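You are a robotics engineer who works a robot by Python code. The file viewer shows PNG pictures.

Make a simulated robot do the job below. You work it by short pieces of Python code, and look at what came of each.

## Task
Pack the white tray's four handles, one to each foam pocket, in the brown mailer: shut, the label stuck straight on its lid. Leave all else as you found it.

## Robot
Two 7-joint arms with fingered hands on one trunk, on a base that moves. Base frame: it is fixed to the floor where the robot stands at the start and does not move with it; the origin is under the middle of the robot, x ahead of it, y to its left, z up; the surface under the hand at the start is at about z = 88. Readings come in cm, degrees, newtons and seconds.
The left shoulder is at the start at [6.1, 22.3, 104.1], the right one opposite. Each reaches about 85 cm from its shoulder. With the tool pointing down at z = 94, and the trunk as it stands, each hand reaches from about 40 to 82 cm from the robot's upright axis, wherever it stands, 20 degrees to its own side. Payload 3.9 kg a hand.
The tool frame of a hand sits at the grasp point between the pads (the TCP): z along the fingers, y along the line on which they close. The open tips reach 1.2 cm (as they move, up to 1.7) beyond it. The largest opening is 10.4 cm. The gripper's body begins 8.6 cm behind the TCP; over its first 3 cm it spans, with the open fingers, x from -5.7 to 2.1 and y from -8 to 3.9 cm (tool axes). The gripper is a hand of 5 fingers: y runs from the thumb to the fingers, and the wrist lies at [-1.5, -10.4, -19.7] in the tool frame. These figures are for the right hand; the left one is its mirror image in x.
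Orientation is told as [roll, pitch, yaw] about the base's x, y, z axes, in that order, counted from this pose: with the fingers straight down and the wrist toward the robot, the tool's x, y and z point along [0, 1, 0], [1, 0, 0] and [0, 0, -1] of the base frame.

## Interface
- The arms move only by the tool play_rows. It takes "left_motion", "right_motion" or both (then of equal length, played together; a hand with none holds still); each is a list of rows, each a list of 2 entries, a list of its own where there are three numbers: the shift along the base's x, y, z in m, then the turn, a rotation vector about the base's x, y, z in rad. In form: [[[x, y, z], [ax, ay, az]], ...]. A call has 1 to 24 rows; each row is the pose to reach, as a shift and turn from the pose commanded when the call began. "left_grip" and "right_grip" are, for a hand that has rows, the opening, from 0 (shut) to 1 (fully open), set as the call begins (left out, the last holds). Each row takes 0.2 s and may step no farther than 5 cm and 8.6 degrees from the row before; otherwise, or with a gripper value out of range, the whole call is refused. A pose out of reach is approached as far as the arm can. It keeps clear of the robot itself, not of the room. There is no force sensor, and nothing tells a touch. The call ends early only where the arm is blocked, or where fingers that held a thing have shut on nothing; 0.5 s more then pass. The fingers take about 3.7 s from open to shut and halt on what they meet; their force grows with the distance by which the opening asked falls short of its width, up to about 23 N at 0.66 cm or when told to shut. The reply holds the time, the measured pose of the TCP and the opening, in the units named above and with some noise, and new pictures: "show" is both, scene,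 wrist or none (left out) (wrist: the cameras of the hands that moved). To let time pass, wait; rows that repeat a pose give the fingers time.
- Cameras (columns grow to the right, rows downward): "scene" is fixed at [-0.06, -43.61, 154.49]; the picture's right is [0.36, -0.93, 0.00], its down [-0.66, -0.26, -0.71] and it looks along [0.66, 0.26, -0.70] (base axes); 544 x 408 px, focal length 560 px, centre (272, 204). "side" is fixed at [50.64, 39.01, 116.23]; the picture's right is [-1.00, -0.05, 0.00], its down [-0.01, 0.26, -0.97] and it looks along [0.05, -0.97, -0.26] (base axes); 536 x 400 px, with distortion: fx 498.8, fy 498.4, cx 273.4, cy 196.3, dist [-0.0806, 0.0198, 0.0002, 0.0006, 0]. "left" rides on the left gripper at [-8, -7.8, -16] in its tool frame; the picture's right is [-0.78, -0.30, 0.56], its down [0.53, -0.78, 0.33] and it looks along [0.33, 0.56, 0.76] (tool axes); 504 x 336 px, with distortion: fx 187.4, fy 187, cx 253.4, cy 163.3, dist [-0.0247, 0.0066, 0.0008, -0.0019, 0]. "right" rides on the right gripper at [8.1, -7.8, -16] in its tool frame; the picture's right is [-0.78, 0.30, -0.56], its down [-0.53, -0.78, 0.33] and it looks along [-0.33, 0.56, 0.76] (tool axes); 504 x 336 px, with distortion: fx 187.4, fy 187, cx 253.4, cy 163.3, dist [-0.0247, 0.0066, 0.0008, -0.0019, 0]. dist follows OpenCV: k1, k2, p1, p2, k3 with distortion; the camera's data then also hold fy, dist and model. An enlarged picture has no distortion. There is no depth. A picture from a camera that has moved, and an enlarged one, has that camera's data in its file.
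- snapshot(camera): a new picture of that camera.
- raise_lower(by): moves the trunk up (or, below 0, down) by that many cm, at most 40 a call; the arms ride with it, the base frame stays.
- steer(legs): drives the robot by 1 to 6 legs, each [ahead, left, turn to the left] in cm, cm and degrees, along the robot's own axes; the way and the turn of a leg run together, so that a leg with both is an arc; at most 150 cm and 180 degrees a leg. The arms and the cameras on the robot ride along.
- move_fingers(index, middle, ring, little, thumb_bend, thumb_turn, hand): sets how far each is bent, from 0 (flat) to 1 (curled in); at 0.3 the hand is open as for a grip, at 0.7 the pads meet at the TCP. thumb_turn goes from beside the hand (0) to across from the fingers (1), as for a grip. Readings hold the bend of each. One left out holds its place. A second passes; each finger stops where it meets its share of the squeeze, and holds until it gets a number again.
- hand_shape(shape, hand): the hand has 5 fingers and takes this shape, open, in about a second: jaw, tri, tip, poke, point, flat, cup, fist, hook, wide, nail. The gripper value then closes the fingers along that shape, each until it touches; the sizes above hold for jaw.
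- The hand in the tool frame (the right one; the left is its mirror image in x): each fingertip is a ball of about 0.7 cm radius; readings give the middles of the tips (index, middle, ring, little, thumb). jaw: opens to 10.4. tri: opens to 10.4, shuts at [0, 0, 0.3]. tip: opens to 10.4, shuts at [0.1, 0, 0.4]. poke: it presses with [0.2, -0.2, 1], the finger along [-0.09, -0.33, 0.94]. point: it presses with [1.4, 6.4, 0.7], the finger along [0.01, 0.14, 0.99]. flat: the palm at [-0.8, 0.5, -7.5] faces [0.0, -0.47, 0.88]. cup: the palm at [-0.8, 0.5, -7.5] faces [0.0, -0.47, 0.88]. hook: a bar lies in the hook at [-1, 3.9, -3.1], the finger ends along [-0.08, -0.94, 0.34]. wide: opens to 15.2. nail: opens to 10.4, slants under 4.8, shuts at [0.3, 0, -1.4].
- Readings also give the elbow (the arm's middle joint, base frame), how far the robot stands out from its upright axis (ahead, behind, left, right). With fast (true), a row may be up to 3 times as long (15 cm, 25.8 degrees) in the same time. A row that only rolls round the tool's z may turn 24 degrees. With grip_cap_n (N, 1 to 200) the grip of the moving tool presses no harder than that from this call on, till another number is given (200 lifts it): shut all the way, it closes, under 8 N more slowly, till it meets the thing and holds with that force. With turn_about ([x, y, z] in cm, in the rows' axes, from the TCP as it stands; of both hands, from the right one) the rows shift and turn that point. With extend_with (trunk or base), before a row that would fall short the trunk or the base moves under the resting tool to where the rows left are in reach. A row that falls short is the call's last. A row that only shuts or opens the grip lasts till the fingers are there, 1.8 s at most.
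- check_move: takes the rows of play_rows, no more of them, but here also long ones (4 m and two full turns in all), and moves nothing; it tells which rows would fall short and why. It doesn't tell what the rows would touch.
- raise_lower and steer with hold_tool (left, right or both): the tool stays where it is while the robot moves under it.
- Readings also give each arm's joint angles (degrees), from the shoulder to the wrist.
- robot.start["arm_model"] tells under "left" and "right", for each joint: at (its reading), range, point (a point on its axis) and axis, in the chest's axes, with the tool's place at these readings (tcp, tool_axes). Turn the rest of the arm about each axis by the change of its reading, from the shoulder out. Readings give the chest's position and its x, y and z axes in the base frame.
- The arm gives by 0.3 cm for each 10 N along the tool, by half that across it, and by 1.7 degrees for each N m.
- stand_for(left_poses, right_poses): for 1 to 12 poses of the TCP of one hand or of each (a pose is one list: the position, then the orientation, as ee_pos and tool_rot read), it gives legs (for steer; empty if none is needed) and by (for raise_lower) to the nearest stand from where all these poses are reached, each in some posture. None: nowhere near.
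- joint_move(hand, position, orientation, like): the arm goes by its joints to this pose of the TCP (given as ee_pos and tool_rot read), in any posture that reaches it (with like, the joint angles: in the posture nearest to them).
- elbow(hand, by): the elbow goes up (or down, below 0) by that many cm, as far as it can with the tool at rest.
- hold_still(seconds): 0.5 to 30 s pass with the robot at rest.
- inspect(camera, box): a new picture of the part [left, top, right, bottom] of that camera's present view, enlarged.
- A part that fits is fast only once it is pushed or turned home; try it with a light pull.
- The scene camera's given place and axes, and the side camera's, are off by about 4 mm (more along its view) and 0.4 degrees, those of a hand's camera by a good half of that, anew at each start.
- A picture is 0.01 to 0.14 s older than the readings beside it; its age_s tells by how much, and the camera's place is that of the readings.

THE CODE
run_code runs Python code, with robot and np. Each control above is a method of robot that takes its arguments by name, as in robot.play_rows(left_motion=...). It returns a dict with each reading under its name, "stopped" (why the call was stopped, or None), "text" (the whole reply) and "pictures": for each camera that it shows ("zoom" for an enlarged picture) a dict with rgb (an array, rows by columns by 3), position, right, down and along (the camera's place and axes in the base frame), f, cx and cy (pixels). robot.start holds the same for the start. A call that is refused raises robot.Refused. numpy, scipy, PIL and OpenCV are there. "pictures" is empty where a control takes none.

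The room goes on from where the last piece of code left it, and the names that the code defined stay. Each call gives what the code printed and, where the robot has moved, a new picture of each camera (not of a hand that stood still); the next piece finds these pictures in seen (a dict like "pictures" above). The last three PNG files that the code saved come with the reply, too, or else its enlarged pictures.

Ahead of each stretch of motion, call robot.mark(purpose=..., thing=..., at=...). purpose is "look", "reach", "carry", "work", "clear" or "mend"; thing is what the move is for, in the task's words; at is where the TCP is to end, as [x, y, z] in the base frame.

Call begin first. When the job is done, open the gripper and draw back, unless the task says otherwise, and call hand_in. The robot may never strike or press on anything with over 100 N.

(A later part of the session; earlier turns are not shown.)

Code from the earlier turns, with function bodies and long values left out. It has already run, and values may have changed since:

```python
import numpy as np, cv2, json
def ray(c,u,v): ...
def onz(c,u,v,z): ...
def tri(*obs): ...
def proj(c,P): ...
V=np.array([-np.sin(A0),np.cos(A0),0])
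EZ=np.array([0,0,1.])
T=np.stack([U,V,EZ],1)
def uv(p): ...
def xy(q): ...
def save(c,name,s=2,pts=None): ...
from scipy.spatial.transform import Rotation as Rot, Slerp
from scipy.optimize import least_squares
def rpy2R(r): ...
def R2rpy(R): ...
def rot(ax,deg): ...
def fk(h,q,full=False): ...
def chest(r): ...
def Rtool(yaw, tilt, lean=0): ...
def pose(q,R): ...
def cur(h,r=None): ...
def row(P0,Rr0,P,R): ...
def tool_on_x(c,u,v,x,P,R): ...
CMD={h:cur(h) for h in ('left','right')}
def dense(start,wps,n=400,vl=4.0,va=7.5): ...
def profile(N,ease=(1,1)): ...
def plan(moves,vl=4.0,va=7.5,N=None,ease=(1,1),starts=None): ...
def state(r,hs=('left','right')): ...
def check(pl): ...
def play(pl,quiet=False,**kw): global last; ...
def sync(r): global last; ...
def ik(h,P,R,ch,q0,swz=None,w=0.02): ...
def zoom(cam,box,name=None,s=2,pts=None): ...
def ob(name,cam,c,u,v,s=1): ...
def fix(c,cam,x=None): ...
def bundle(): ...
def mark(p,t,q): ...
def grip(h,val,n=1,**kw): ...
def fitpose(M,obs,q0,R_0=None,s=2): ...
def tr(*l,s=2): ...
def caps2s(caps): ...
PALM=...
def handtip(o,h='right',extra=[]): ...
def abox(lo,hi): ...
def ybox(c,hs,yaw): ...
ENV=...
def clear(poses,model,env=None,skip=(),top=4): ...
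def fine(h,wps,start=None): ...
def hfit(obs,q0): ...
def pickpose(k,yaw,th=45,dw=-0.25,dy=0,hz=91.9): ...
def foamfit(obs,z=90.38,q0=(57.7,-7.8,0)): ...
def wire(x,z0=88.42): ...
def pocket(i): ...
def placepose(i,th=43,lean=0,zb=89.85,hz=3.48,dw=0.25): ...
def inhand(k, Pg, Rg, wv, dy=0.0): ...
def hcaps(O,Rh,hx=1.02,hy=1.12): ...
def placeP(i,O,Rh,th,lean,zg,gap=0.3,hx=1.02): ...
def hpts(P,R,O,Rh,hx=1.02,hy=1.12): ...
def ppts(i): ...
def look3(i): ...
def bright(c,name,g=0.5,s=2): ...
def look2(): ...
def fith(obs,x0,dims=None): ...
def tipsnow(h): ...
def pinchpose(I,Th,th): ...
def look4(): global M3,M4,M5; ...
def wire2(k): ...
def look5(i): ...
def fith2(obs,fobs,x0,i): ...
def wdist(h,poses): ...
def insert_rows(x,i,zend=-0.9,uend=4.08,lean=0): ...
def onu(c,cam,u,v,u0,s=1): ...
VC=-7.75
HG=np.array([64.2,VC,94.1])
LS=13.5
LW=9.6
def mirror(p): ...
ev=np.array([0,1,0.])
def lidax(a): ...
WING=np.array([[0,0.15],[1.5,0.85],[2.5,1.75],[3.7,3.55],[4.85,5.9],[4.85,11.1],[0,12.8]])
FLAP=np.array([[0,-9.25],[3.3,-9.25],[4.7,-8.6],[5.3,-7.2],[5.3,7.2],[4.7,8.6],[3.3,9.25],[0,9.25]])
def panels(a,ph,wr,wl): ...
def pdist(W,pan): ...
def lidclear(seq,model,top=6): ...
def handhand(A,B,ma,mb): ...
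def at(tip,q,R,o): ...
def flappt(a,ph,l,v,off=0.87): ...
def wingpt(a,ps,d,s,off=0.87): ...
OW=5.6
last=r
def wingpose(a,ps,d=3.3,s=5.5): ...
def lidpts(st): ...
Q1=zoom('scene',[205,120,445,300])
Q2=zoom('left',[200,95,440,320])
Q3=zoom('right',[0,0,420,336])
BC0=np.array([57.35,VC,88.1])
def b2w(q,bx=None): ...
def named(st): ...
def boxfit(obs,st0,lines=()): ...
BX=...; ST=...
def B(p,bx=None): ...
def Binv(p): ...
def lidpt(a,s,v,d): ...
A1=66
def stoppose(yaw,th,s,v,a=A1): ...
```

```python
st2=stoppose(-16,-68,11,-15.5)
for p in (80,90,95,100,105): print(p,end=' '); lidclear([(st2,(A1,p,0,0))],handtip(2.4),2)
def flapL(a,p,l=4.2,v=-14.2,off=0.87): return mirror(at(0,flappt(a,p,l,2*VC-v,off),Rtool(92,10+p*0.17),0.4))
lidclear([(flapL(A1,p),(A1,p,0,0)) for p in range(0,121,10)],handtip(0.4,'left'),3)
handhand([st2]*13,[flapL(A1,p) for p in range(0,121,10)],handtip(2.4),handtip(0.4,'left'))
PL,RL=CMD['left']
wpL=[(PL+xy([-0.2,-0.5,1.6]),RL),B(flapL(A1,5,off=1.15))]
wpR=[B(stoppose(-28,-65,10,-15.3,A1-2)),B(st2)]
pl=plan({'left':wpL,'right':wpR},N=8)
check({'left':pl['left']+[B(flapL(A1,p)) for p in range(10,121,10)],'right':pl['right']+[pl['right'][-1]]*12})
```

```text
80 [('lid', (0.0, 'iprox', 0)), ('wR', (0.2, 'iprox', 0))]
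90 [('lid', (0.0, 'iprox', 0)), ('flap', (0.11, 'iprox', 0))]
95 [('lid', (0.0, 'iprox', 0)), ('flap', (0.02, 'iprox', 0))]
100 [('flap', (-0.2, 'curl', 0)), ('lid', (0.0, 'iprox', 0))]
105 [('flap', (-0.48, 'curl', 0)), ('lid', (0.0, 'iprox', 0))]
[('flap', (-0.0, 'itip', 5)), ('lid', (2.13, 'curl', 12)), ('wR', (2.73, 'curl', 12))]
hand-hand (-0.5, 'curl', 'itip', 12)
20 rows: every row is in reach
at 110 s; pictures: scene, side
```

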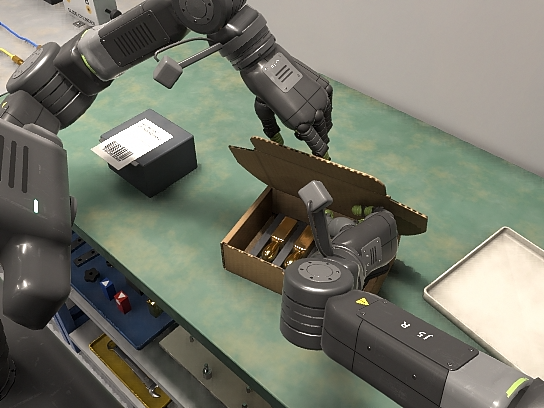

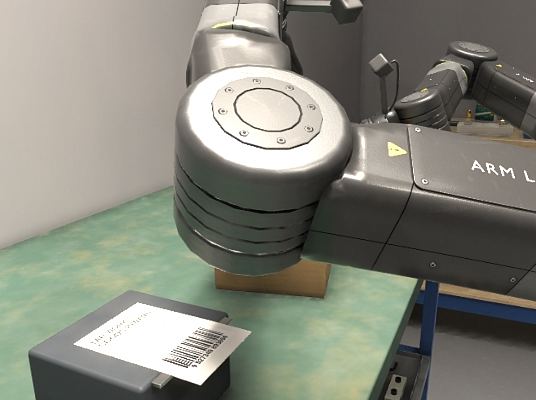

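```python
mark('mend','lid of the brown mailer',uv(wpL[-1][0])); play(pl,left_grip=0.0,grip_cap_n=10)
def lookbox(st,lb=[150,60,440,336],rb=[0,0,420,336]):
    global Q1,Q2,Q3
    pts=xy(b2w(uv(np.array(lidpts(st))))); N=named(st); pts=np.r_[pts,xy(b2w([N[k] for k in ('FLt','FRt','BLt','BRt')]))]
    Q1=zoom('scene',[200,100,460,350]); Q2=zoom('left',lb); Q3=zoom('right',rb)
    for z,cam,nm in ((Q1,'scene','a.png'),(Q2,'left','b.png'),(Q3,'right','c.png')):
        d=fix(z,cam); d['rgb']=(255*(d['rgb']/255.)**0.7).astype(np.uint8); save(d,nm,2,[p for p in pts if (p-d['position'])@d['along']>2])
lookbox((A1,5,0,0))
```

```text
t 111.8 stopped None
left uv [ 61.19 -14.6  111.04] err [ 0.15 -0.19  0.05] roterr 0.2 open 1.02 tip bend [0.68, 0.93, 0.95, 0.96, 0.64, 1.0] 
  tips [[-0.08, 0.88, 0.46], [0.91, -0.33, -4.66], [2.49, -0.68, -5.52], [3.54, -0.79, -6.23], [-0.03, -1.48, 0.27]] 
  q [119.2, 10.6, -66.5, 75.4, 98.4, -81.7, -11.2] elbow [ 46.67  19.63 115.39]
right uv [ 59.11 -12.16 102.35] err [-0.12 -0.01  0.05] roterr 0.3 open 2.52 tip bend [0.59, 0.93, 0.95, 0.96, 0.6, 1.0] 
  tips [[-0.07, 1.99, 0.42], [-0.83, -0.36, -4.8], [-2.51, -0.7, -5.51], [-3.65, -0.74, -6.17], [0.04, -1.99, 0.27]] 
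  q [-45.9, 122.1, 59.9, 127.5, 39.2, -16.9, 144.5] elbow [ 32.55 -56.31 113.93]
chest [ 12.58  -7.23 104.77] base [6.86, -10.62, -21.5]
at 112 s; pictures: scene, right, left, side, a.png, b.png, c.png
```

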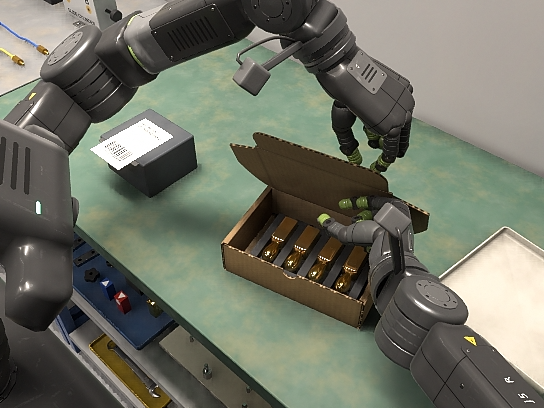

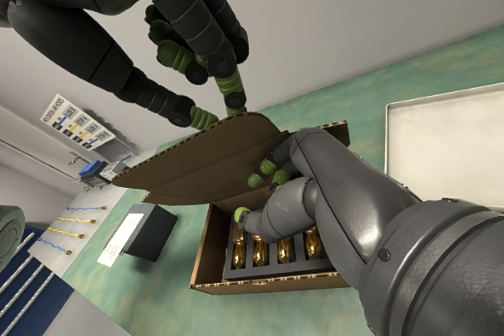

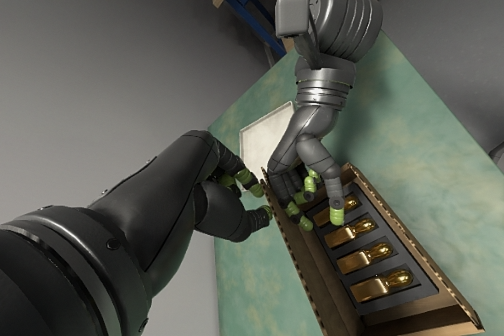

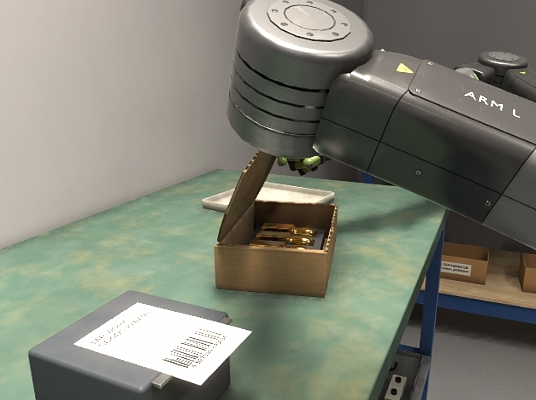

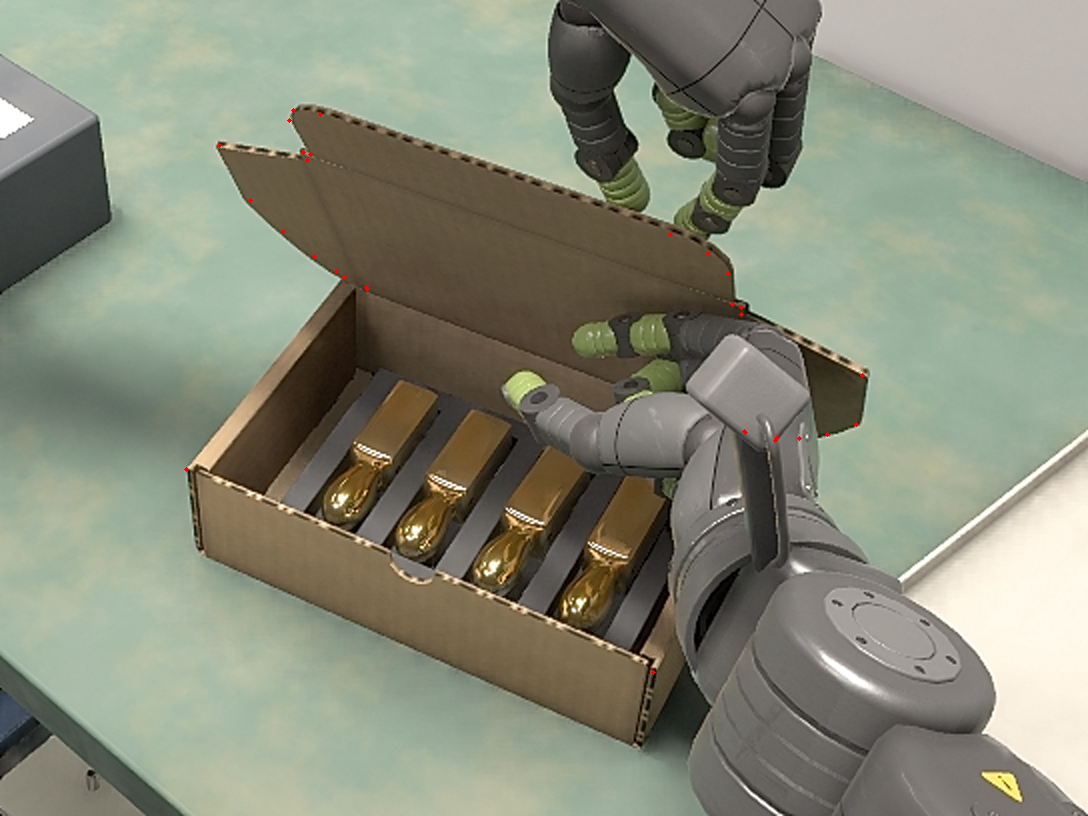

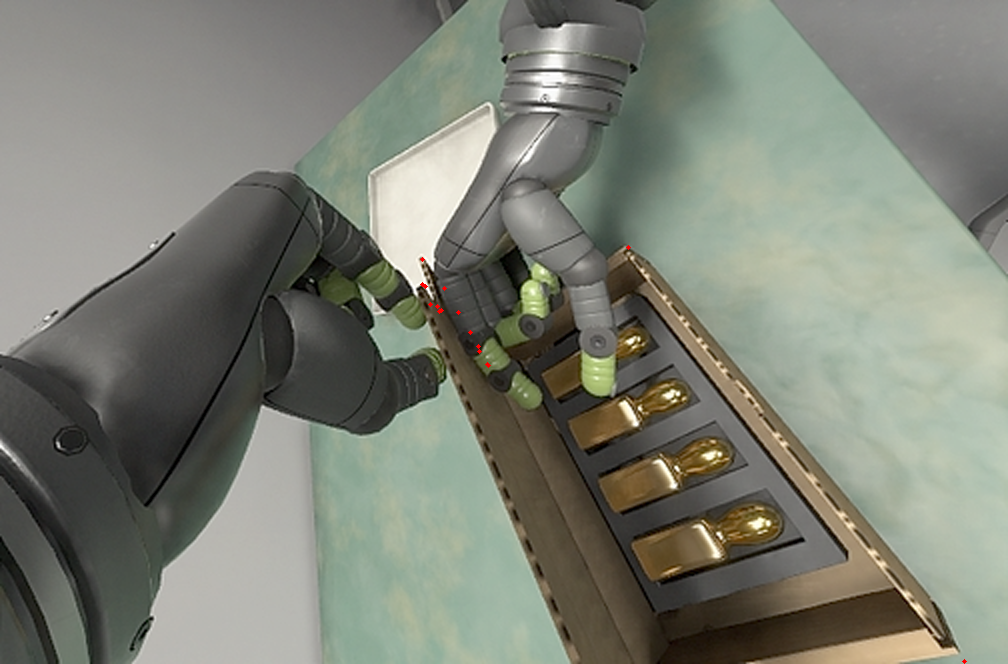

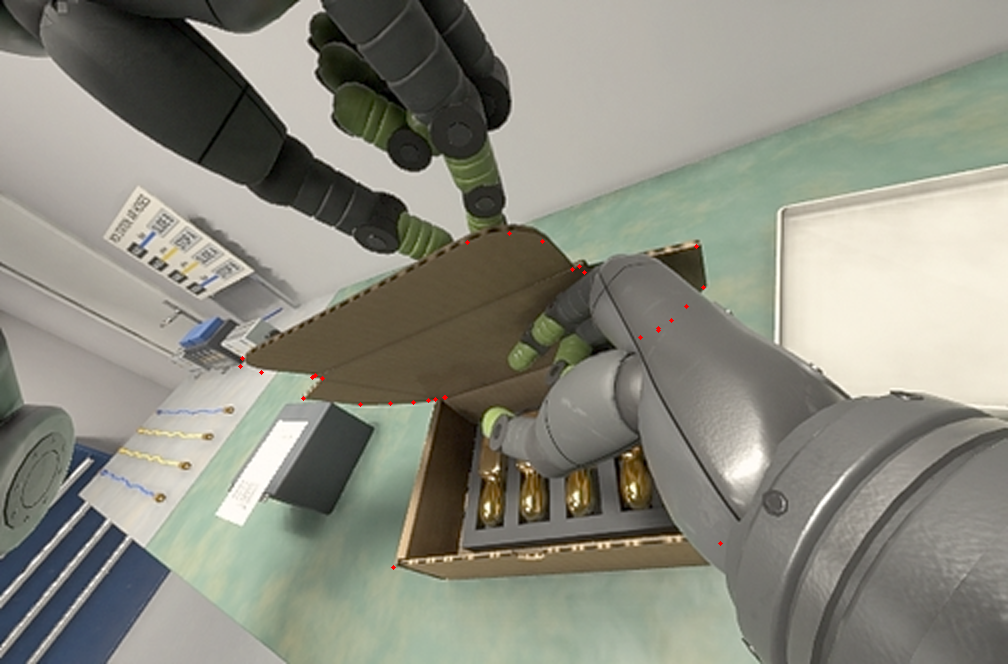

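```python
rows=[B(flapL(A1,p)) for p in (10,20,32,43,50)]
mark('work','lid of the brown mailer',uv(rows[-1][0])); play({'left':rows}); state(last,('right',))
lookbox((A1,50,0,0))
```

```text
t 113.3 stopped None
left uv [ 58.12 -15.26 108.83] err [-0.18 -0.21  0.09] roterr 0.4 open 0.01 tip bend [0.71, 0.98, 1.0, 1.0, 0.7, 1.0] 
  tips [[-0.19, 0.15, 0.34], [0.9, -0.32, -5.49], [2.53, -0.8, -6.2], [3.65, -0.79, -6.82], [0.52, -0.52, 0.23]] 
  q [118.6, 13.7, -68.3, 90.3, 91.1, -77.7, -3.1] elbow [ 46.5   21.09 114.69]
chest [ 12.51  -7.41 104.71] base [6.86, -10.62, -21.5]
t 113.3 stopped None
right uv [ 59.06 -12.17 102.34] err [-0.17 -0.02  0.04] roterr 0.4 open 2.53 tip bend [0.59, 0.93, 0.95, 0.96, 0.6, 1.0] 
  tips [[0.02, 2.09, 0.4], [-0.82, -0.35, -4.73], [-2.51, -0.7, -5.51], [-3.65, -0.74, -6.17], [0.04, -1.99, 0.27]] 
  q [-46.3, 122.1, 60.3, 127.5, 39.0, -17.1, 144.8] elbow [ 32.75 -55.92 113.71]
chest [ 12.51  -7.41 104.71] base [6.86, -10.62, -21.5]
at 113 s; pictures: scene, left, side, a.png, b.png, c.png
```

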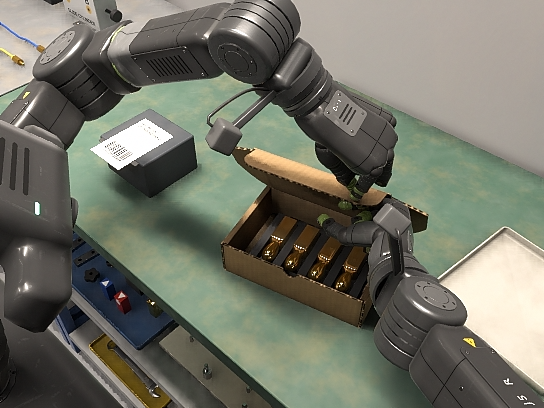

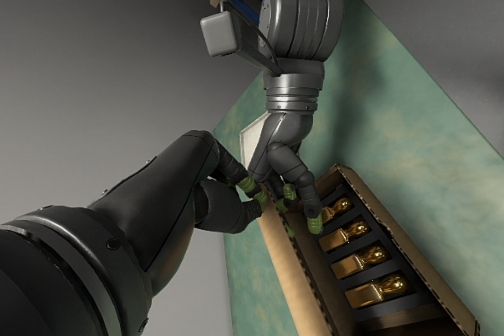

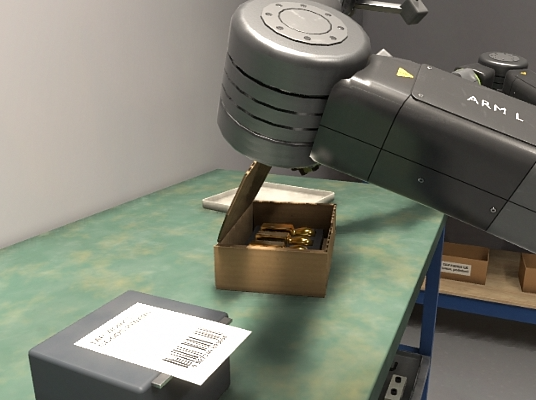

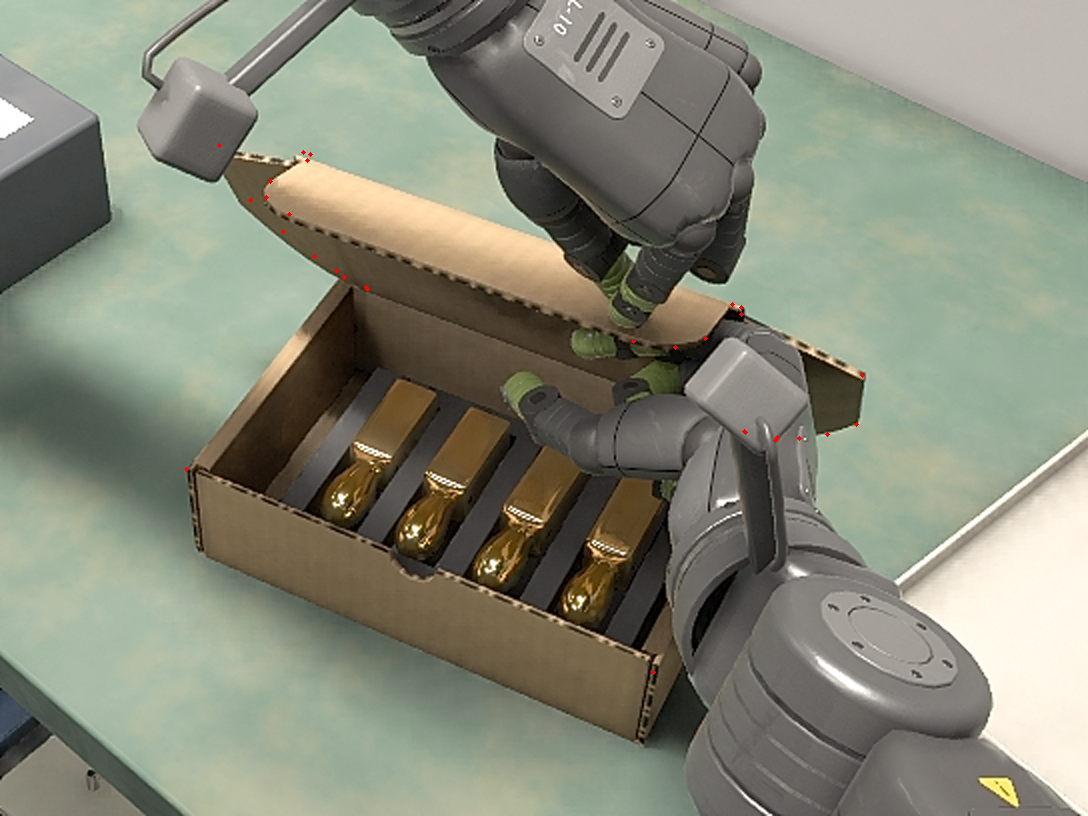

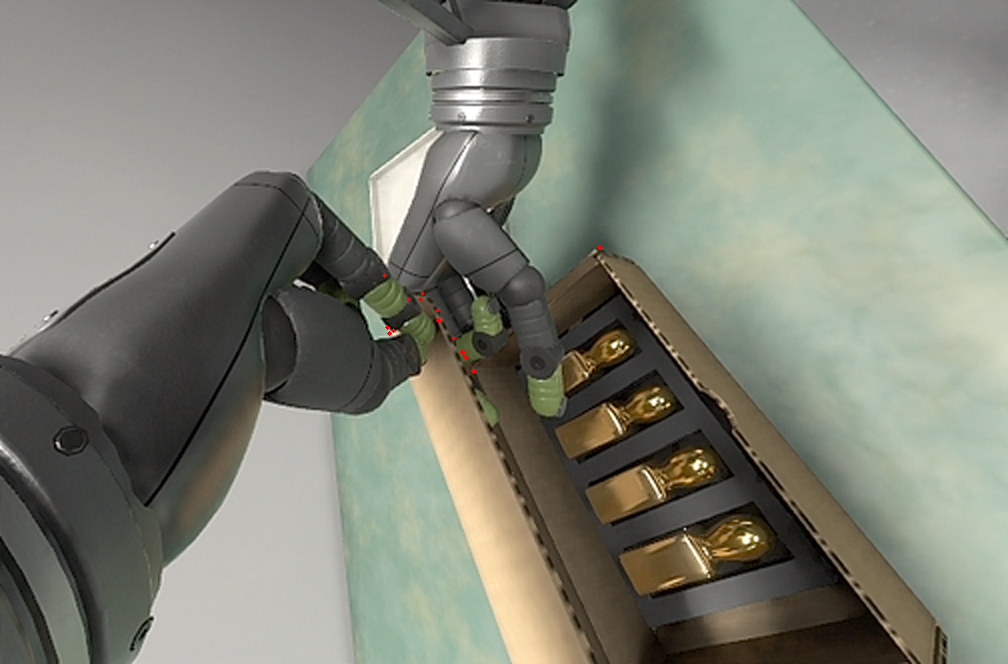

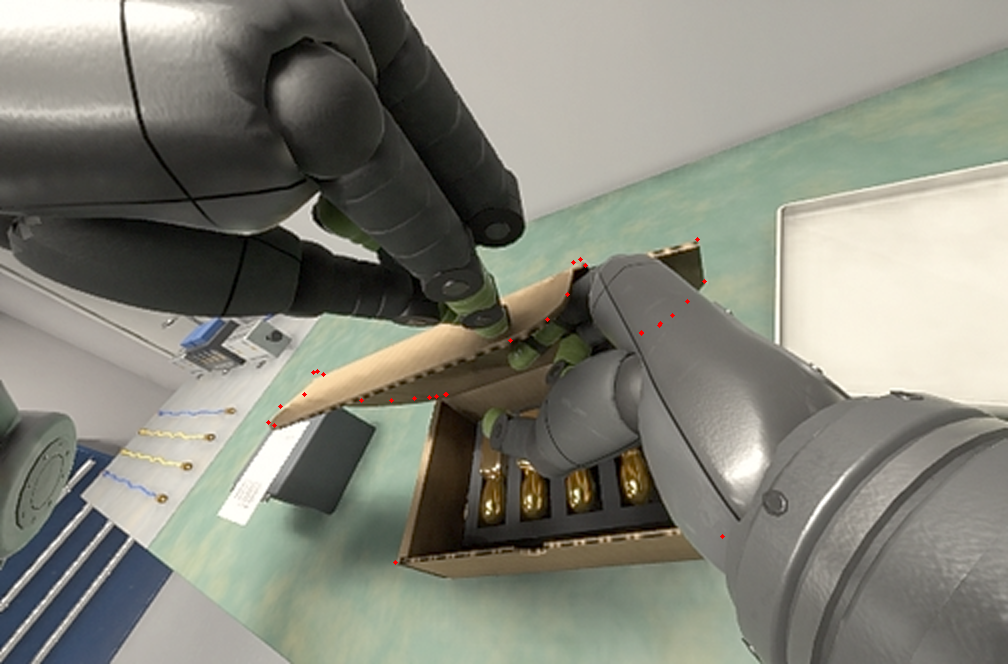

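```python
phs=[58,68,78,86,92,99,107,114,120]
rowsL=[B(flapL(A1,p,l=4.0)) for p in phs]
Ps,Rs=st2
wpR=[B((Ps+xy([0,-4,-1.0]),Rs)),B((Ps+xy([-0.3,-10,-1.8]),Rtool(-12,-62)))]
plR=[CMD['right']]*2+plan({'right':wpR},N=7)['right']
lidclear([(Binv(p),(A1,f,0,0)) for p,f in zip(plR,phs)][2:],handtip(2.4),4)
handhand(plR,rowsL,handtip(2.4),handtip(0.6,'left'))
if check({'left':rowsL,'right':plR}):
    mark('work','lid of the brown mailer',uv(rowsL[-1][0])); play({'left':rowsL,'right':plR},left_grip=0.13)
lookbox((A1,120,0,0))
```

```text
[('lid', (0.09, 'iprox', 0)), ('wR', (0.19, 'iprox', 0)), ('flap', (0.91, 'tbase', 0)), ('rwall', (4.43, 'curl', 1))]
hand-hand (1.8, 'tbase', 'itip', 2)
9 rows: every row is in reach
t 116.4 stopped None
left uv [ 58.85 -14.91 104.29] err [-0.11 -0.02  0.3 ] roterr 0.4 open 1.61 tip bend [0.65, 0.93, 0.95, 0.96, 0.63, 1.0] 
  tips [[-0.18, 1.31, 0.38], [0.87, -0.35, -4.77], [2.48, -0.74, -5.47], [3.62, -0.8, -6.23], [-0.03, -1.88, 0.3]] 
  q [116.8, 16.7, -74.9, 102.8, 77.3, -72.0, 2.2] elbow [ 46.66  22.82 113.64]
right uv [ 61.26 -21.73 100.67] err [0.01 0.22 0.17] roterr 0.4 open 2.51 tip bend [0.6, 0.93, 0.95, 0.96, 0.6, 1.0] 
  tips [[-0.09, 2.06, 0.39], [-0.82, -0.35, -4.73], [-2.51, -0.7, -5.51], [-3.65, -0.74, -6.17], [0.04, -1.99, 0.27]] 
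  q [-17.1, 129.3, 17.3, 116.7, 44.9, 14.5, 137.4] elbow [ 28.14 -54.37 121.95]
chest [ 12.51  -7.23 104.66] base [6.86, -10.62, -21.5]
at 116 s; pictures: scene, right, left, side, a.png, b.png, c.png
```

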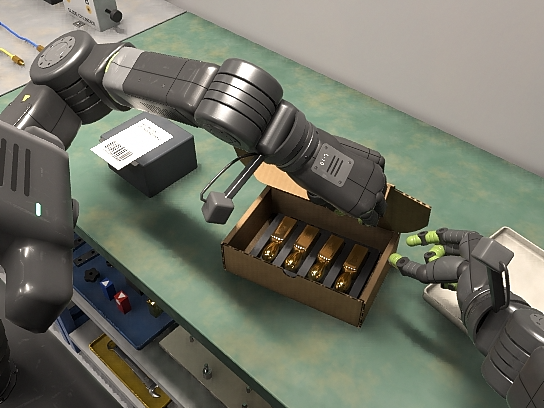

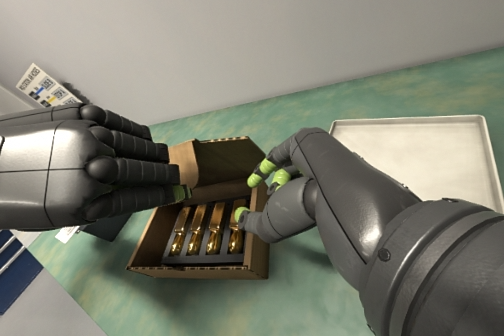

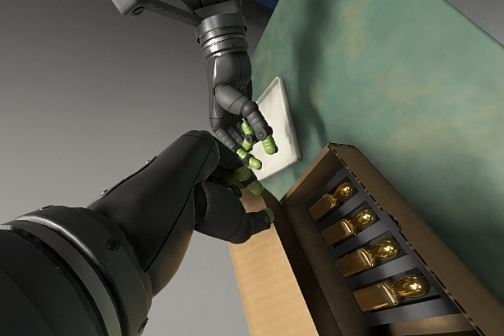

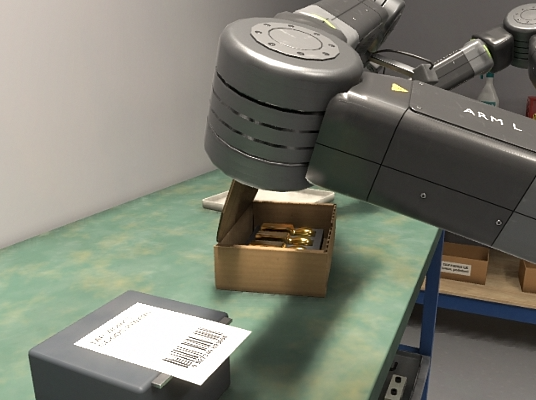

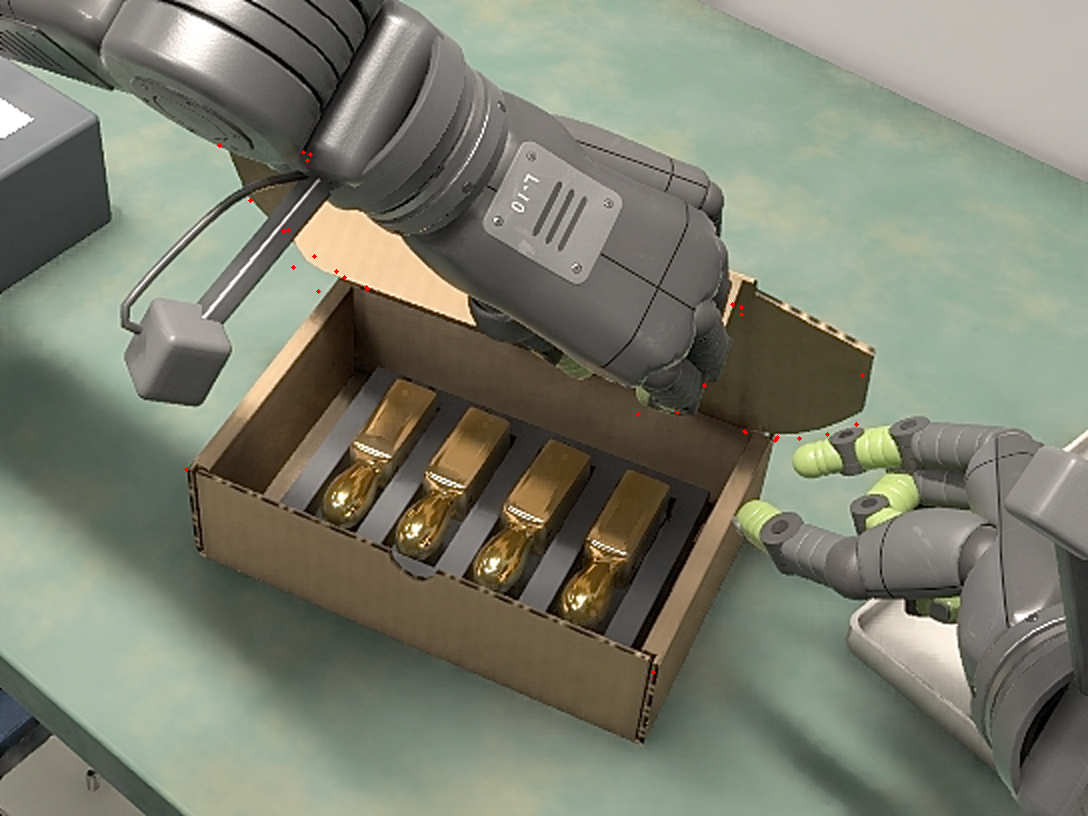

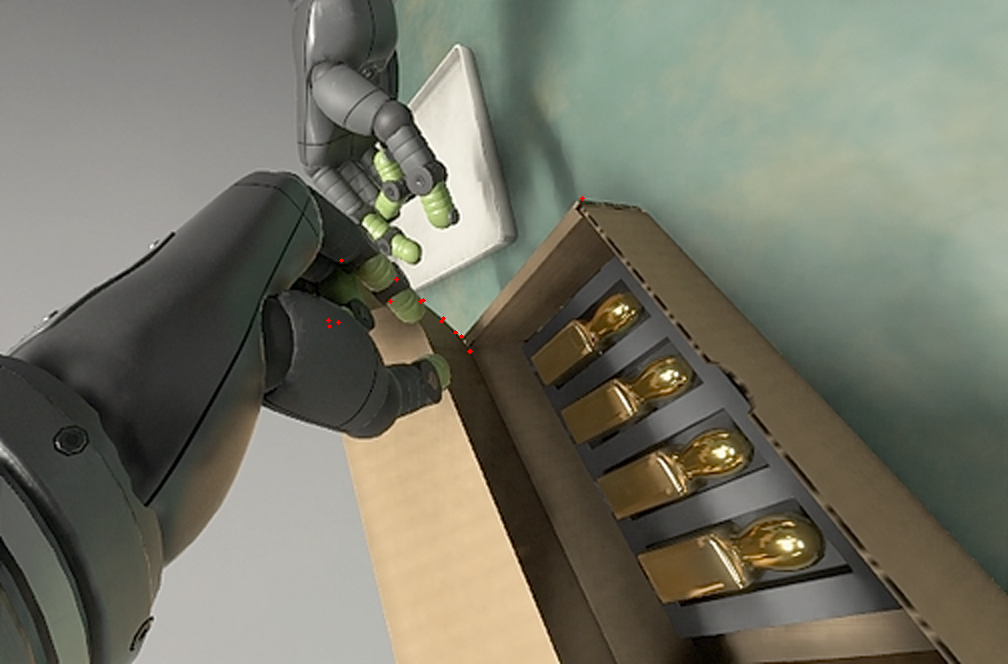

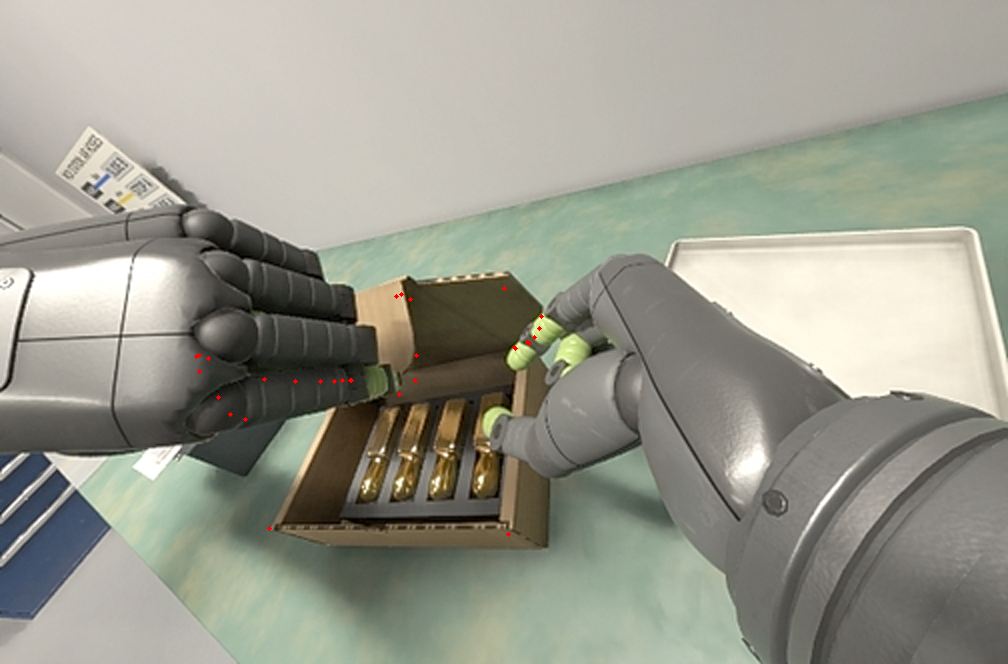

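```python
BX,ST=boxfit([('scene',Q1,'FLt',188,471),('scene',Q1,'FLb',201,554),('scene',Q1,'FRt',659,657),('scene',Q1,'FRb',643,742),('scene',Q1,'BRt',774,437),('scene',Q1,'lidR',753,280),('scene',Q1,'wR1',875,352),('scene',Q1,'wR2',863,412),('right',Q3,'wR1',509,272),('right',Q3,'lidR',409,277),('right',Q3,'FLt',274,528),('right',Q3,'FRt',512,526),('left',Q2,'FRt',580,202)],[70,120,0,0],[('scene',Q1,420,306),('left',Q2,500,515)])
a0=ST[0]
def wingpose(a,ps,d=3.3,s=5.5,off=0.87):
    R=Rtool(46+ps*0.02,-28-ps*0.08); R=rot(V,(a-90))@R
    return at(-1,wingpt(a,ps,d,s,off),R,OW)
w0=wingpose(a0,0); Pn,Rn=Binv(CMD['right']); SR=Slerp([0,1],Rot.from_matrix([Rn,w0[1]]))
wpn=[at(-1,wingpt(a0,0,6.6,6,-2.0),SR(0.45).as_matrix(),OW),at(-1,wingpt(a0,0,6.2,5.5,1.3),SR(0.85).as_matrix(),OW),wingpose(a0,0,off=1.3)]
wpR=[B(p) for p in wpn]
lidclear([(Binv(p),ST) for p in fine('right',wpR)],handtip(OW),4)
PS=np.linspace(0,88,9); wg=[B(wingpose(a0,p)) for p in PS]
lidclear([(Binv(p),(a0,ST[1],f,0)) for p,f in zip(wg,PS)],handtip(OW),4)
pl=plan({'right':wpR}); handhand(pl['right']+wg,[CMD['left']]*40,handtip(OW),handtip(1.6,'left'))
check({'right':pl['right']+wg+[B(wingpose(a,95)) for a in (60,50,42)]})
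```

```text
box [ 2.23 -0.39 14.31] lid,flap,wR,wL [ 69.6  121.75   1.1   -0.  ] rms 1.13
[('wR', (-0.69, 'itip', 12)), ('lid', (2.74, 'ttip', 99)), ('rwall', (5.32, 'ttip', 99)), ('back', (5.37, 'ttip', 99))]
[('wR', (0.06, 'ttip', 0)), ('lid', (0.51, 'itip', 8)), ('flap', (1.85, 'palm', 8)), ('rwall', (3.37, 'ttip', 8))]
hand-hand (3.7, 'tbase', 'curl', 20)
24 rows: every row is in reach
at 116 s; pictures: scene, side
```

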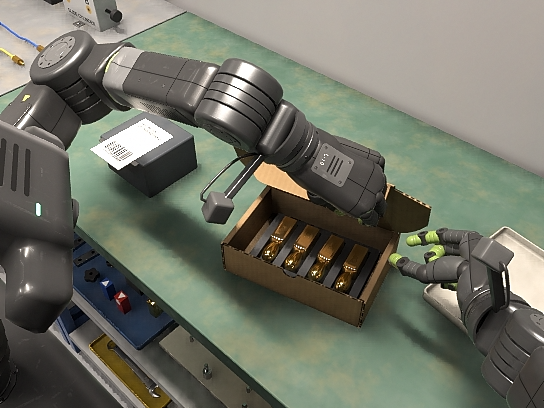

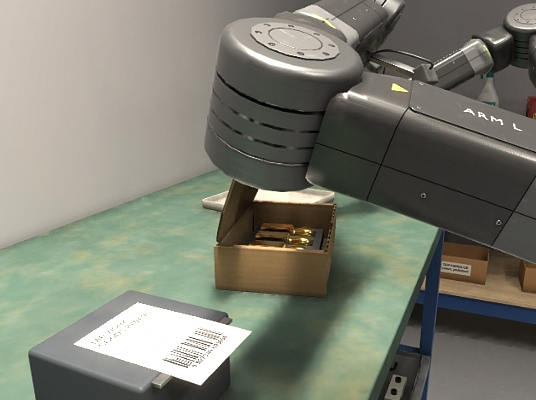

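```python
import inspect as _ins
names=[k for k,v in globals().items() if callable(v) and not k.startswith('_') and getattr(v,'__module__',None) in (None,'__main__','builtins') ]
print(names)
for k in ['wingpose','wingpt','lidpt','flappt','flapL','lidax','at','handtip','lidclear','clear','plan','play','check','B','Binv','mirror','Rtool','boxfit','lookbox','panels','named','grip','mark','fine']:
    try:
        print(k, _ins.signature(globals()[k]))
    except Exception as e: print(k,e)
print(BX,ST,HG,LS)
s=robot.snapshot(camera='scene'); save(s['pictures']['scene'],'a1',2)
s2=robot.snapshot(camera='side'); save(s2['pictures']['side'],'a2',2)
```

```text
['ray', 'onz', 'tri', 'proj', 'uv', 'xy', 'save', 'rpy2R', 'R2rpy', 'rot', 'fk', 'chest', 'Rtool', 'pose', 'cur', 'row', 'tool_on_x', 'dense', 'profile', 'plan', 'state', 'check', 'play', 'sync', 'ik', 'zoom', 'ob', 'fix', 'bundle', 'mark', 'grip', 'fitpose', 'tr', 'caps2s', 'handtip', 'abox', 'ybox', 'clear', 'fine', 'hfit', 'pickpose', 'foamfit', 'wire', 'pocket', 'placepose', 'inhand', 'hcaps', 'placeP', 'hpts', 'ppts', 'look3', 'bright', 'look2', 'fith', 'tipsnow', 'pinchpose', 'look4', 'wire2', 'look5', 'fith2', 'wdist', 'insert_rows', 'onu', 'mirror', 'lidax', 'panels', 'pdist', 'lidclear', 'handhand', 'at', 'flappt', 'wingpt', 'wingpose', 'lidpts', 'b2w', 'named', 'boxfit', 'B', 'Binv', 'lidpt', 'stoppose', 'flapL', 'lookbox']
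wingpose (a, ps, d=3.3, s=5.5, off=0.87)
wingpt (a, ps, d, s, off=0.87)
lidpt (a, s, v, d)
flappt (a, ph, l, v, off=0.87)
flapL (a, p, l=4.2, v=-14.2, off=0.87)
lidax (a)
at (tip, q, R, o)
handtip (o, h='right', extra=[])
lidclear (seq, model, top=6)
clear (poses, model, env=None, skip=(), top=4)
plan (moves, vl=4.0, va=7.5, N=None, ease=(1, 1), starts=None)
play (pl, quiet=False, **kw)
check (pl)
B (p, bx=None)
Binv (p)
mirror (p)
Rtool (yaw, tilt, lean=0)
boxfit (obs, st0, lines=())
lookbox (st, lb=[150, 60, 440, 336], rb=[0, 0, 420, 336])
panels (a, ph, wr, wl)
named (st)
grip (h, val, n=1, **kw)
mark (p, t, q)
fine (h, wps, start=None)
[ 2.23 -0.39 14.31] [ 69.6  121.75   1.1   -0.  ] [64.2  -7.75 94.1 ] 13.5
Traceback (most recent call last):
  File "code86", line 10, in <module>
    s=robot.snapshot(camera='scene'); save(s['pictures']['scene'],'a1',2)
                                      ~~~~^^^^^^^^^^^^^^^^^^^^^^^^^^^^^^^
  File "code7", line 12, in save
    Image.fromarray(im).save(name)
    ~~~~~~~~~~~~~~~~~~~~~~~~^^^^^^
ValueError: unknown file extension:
at 116 s; pictures: none, as the robot has not moved
```

```python
s=robot.snapshot(camera='scene'); save(s['pictures']['scene'],'a1.png',2)
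s2=robot.snapshot(camera='side'); save(s2['pictures']['side'],'a2.png',2)
s3=robot.snapshot(camera='right'); save(s3['pictures']['right'],'a3.png',2)
```

```text
at 116 s; pictures: a1.png, a2.png, a3.png
```

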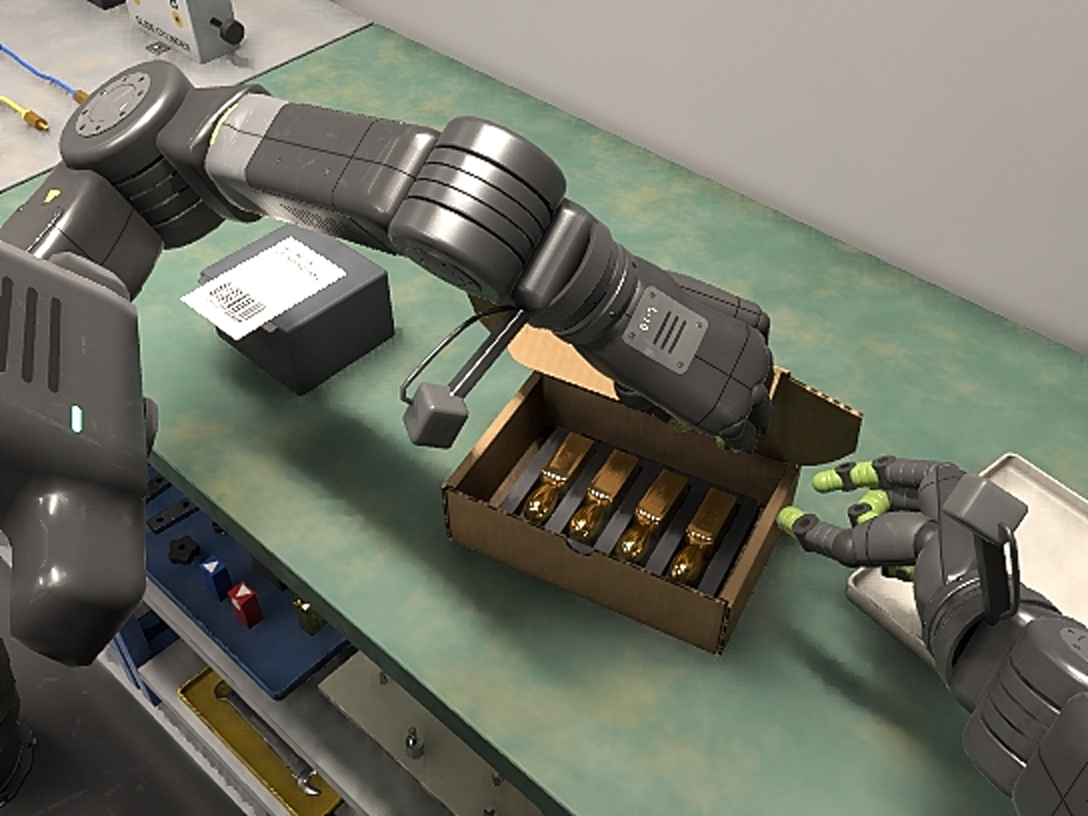

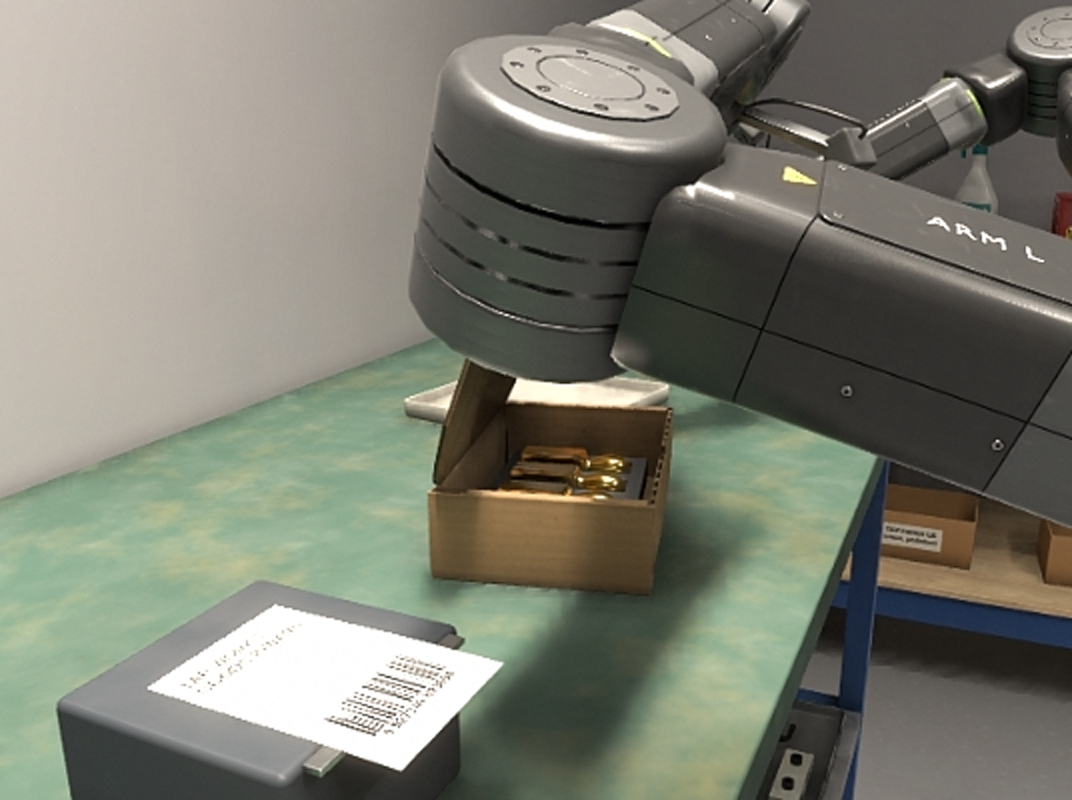

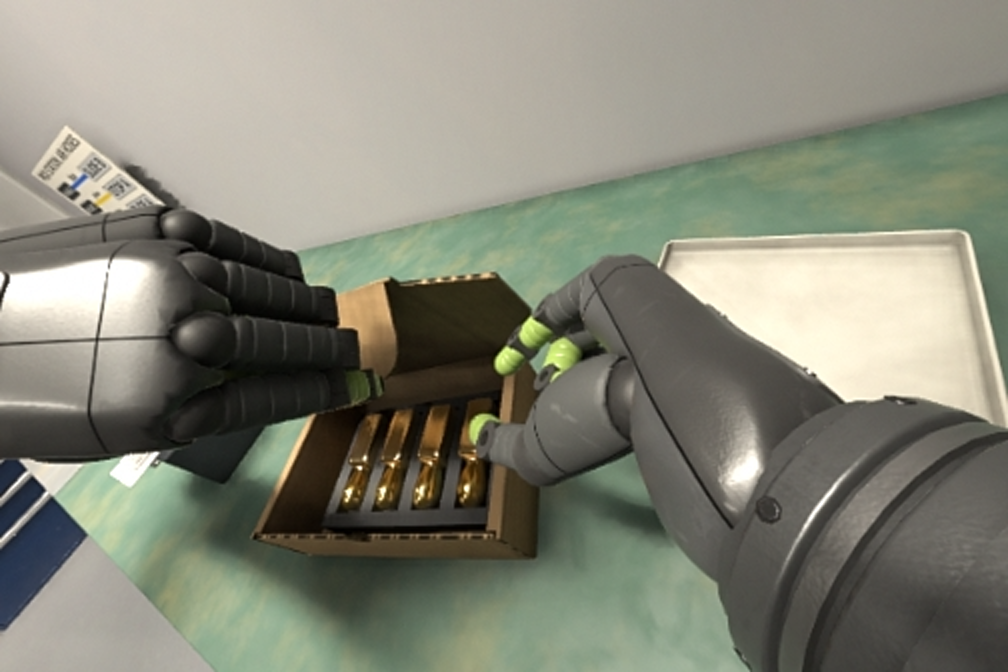

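```python
print('LW',LW,'WING',WING.tolist(),'FLAP',FLAP.tolist(),'OW',OW)
for k,v in ENV.items(): print(k,v[0],v[1])
for p in wpR: 
    pn=Binv(p); print('wpR nominal',uv(pn[0]),R2rpy(pn[1]))
pn=Binv(CMD['right']); print('cur nominal',uv(pn[0]),R2rpy(pn[1]))
pn=Binv(CMD['left']); print('cur L nominal',uv(pn[0]),R2rpy(pn[1]))
for p in (0,30,60,88):
    P,R=wingpose(69.6,p); print(p,'tcp',uv(P),'thumb',uv(P+R@[0,-3.44,.33]),'index',uv(P+R@[0,3.44,.33]),'z',T.T@R[:,2],'y',T.T@R[:,1], 'wrist',uv(P+R@[-1.5,-10.4,-19.7]))
print({k:np.round(v,1).tolist() for k,v in named(ST).items()})
print(PALM)
```

```text
LW 9.6 WING [[0.0, 0.15], [1.5, 0.85], [2.5, 1.75], [3.7, 3.55], [4.85, 5.9], [4.85, 11.1], [0.0, 12.8]] FLAP [[0.0, -9.25], [3.3, -9.25], [4.7, -8.6], [5.3, -7.2], [5.3, 7.2], [4.7, 8.6], [3.3, 9.25], [0.0, 9.25]] OW 5.6
table [71.    3.   86.55] [31.   65.    1.55]
front [50.47 -7.7  91.05] [ 0.18 10.95  3.05]
lwall [57.35  2.83 91.08] [7.05 0.42 3.08]
rwall [ 57.35 -18.23  91.08] [7.05 0.41 3.08]
disp [57.23 26.85 91.75] [5.88 6.05 3.75]
label [54.62 26.85 95.56] [5.73 3.85 0.04]
tray [ 73.3 -35.3  89. ] [ 9.9 10.8  1. ]
back [64.2  -7.75 91.05] [ 0.2  10.95  3.05]
wpR nominal [ 63.51 -23.46 100.03] [ 42.28 -12.79  -9.08]
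wpR nominal [ 66.12 -21.64 100.92] [ 20.99 -15.44  16.7 ]
wpR nominal [ 65.74 -18.28 100.85] [ 13.02 -14.01  26.35]
cur nominal [ 55.55 -21.54 100.5 ] [ 62.    -0.   -34.48]
cur L nominal [ 55.09 -14.14 103.99] [  30.4     0.   -114.48]
0 tcp [ 65.34 -18.28 100.7 ] thumb [ 63.1  -20.65  99.56] index [ 67.58 -15.7  101.22] z [-0.01  0.33 -0.95] y [0.65 0.72 0.24] wrist [ 59.88 -33.11 116.48]
30 tcp [ 63.67 -18.26 100.08] thumb [ 61.44 -20.64  98.94] index [ 65.87 -15.64 100.59] z [-0.04  0.35 -0.94] y [0.64 0.73 0.24] wrist [ 58.99 -33.55 115.65]
60 tcp [ 62.23 -17.35  99.53] thumb [ 60.01 -19.75  98.41] index [ 64.39 -14.71 100.04] z [-0.08  0.37 -0.93] y [0.64 0.73 0.24] wrist [ 58.32 -33.09 114.88]
88 tcp [ 61.42 -15.92  99.22] thumb [ 59.22 -18.33  98.12] index [ 63.56 -13.24  99.73] z [-0.11  0.39 -0.92] y [0.63 0.74 0.23] wrist [ 58.25 -32.04 114.33]
{'FLt': [50.3, 3.2, 94.1], 'FLb': [50.4, 3.2, 88.1], 'FRt': [50.3, -18.7, 94.1], 'FRb': [50.4, -18.6, 88.1], 'BLt': [64.4, 3.2, 94.1], 'BRt': [64.4, -18.7, 94.1], 'BLb': [64.3, 3.2, 88.1], 'BRb': [64.3, -18.6, 88.1], 'lidL': [59.5, 1.8, 106.8], 'lidR': [59.5, -17.4, 106.8], 'wL1': [60.3, 6.7, 104.5], 'wL2': [62.1, 6.7, 99.6], 'wR1': [60.2, -22.2, 104.5], 'wR2': [62.1, -22.2, 99.6], 'fL': [56.2, -0.5, 102.6], 'fR': [56.2, -15.0, 102.6]}
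[((0.9, 2.3, -8.2), 1.35, (-0.41999999999999993, -4.5, -12), 2.1, 'palm'), ((-0.8, 2.3, -8.2), 1.35, (-1.185, -4.5, -12), 2.1, 'palm'), ((-2.5, 2.3, -8.2), 1.35, (-1.95, -4.5, -12), 2.1, 'palm'), ((-4.4, 2.3, -8.2), 1.35, (-2.805, -4.5, -12), 2.1, 'palm'), ((-1.5, -6.6, -14.6), 3.4, (-1.5, -10.4, -19.7), 5.3, 'wrist'), ((1.5, -7, -15), 0.8, (8.3, -8.4, -17), 0.8, 'bracket'), ((8.5, -8.5, -17), 2.1, (8.5, -8.5, -17), 2.1, 'cam')]
at 116 s; pictures: none, as the robot has not moved
```

```python
a0=69.6
c0=Binv(CMD['right']); w=[Binv(p) for p in wpR]
def slerp(Ra,Rb,t): return Slerp([0,1],Rot.from_matrix([Ra,Rb]))(t).as_matrix()
wn=[(xy([58.2,-26.0,100.2]),slerp(c0[1],w[0][1],0.55)),(xy([63.6,-25.2,100.2]),slerp(w[0][1],w[1][1],0.15)),w[1],w[2]]
wpR2=[B(p) for p in wn]
F=fine('right',wpR2)
for o in (2.5,4,5.6):
    lidclear([(Binv(p),ST) for p in F],handtip(o),4)
handhand(F,[CMD['left']]*len(F),handtip(OW),handtip(1.6,'left'))
pl=plan({'right':wpR2}); check(pl)
wg=[B(wingpose(a0,p)) for p in (0,15,30,45,60,75,88)]
lidclear([(wingpose(a0,p),(a0,122,p,0)) for p in (0,15,30,45,60,75,88)],handtip(OW),5)
handhand(wg,[CMD['left']]*len(wg),handtip(OW),handtip(1.6,'left'))
```

```text
[('wR', (1.41, 'tprox', 99)), ('lid', (2.43, 'ttip', 99)), ('flap', (5.13, 'itip', 0)), ('rwall', (5.41, 'ttip', 99))]
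[('wR', (1.03, 'tprox', 99)), ('lid', (2.5, 'ttip', 99)), ('rwall', (5.34, 'ttip', 99)), ('flap', (5.35, 'itip', 0))]
[('wR', (0.55, 'ttip', 99)), ('lid', (2.74, 'ttip', 99)), ('rwall', (5.32, 'ttip', 99)), ('back', (5.37, 'ttip', 99))]
hand-hand (5.0, 'ttip', 'imid', 0)
12 rows: every row is in reach
[('wR', (0.06, 'ttip', 0)), ('lid', (0.51, 'itip', 6)), ('flap', (1.85, 'palm', 6)), ('rwall', (3.37, 'ttip', 6)), ('back', (4.93, 'itip', 6))]
hand-hand (3.7, 'tbase', 'curl', 6)
at 116 s; pictures: scene, side
```

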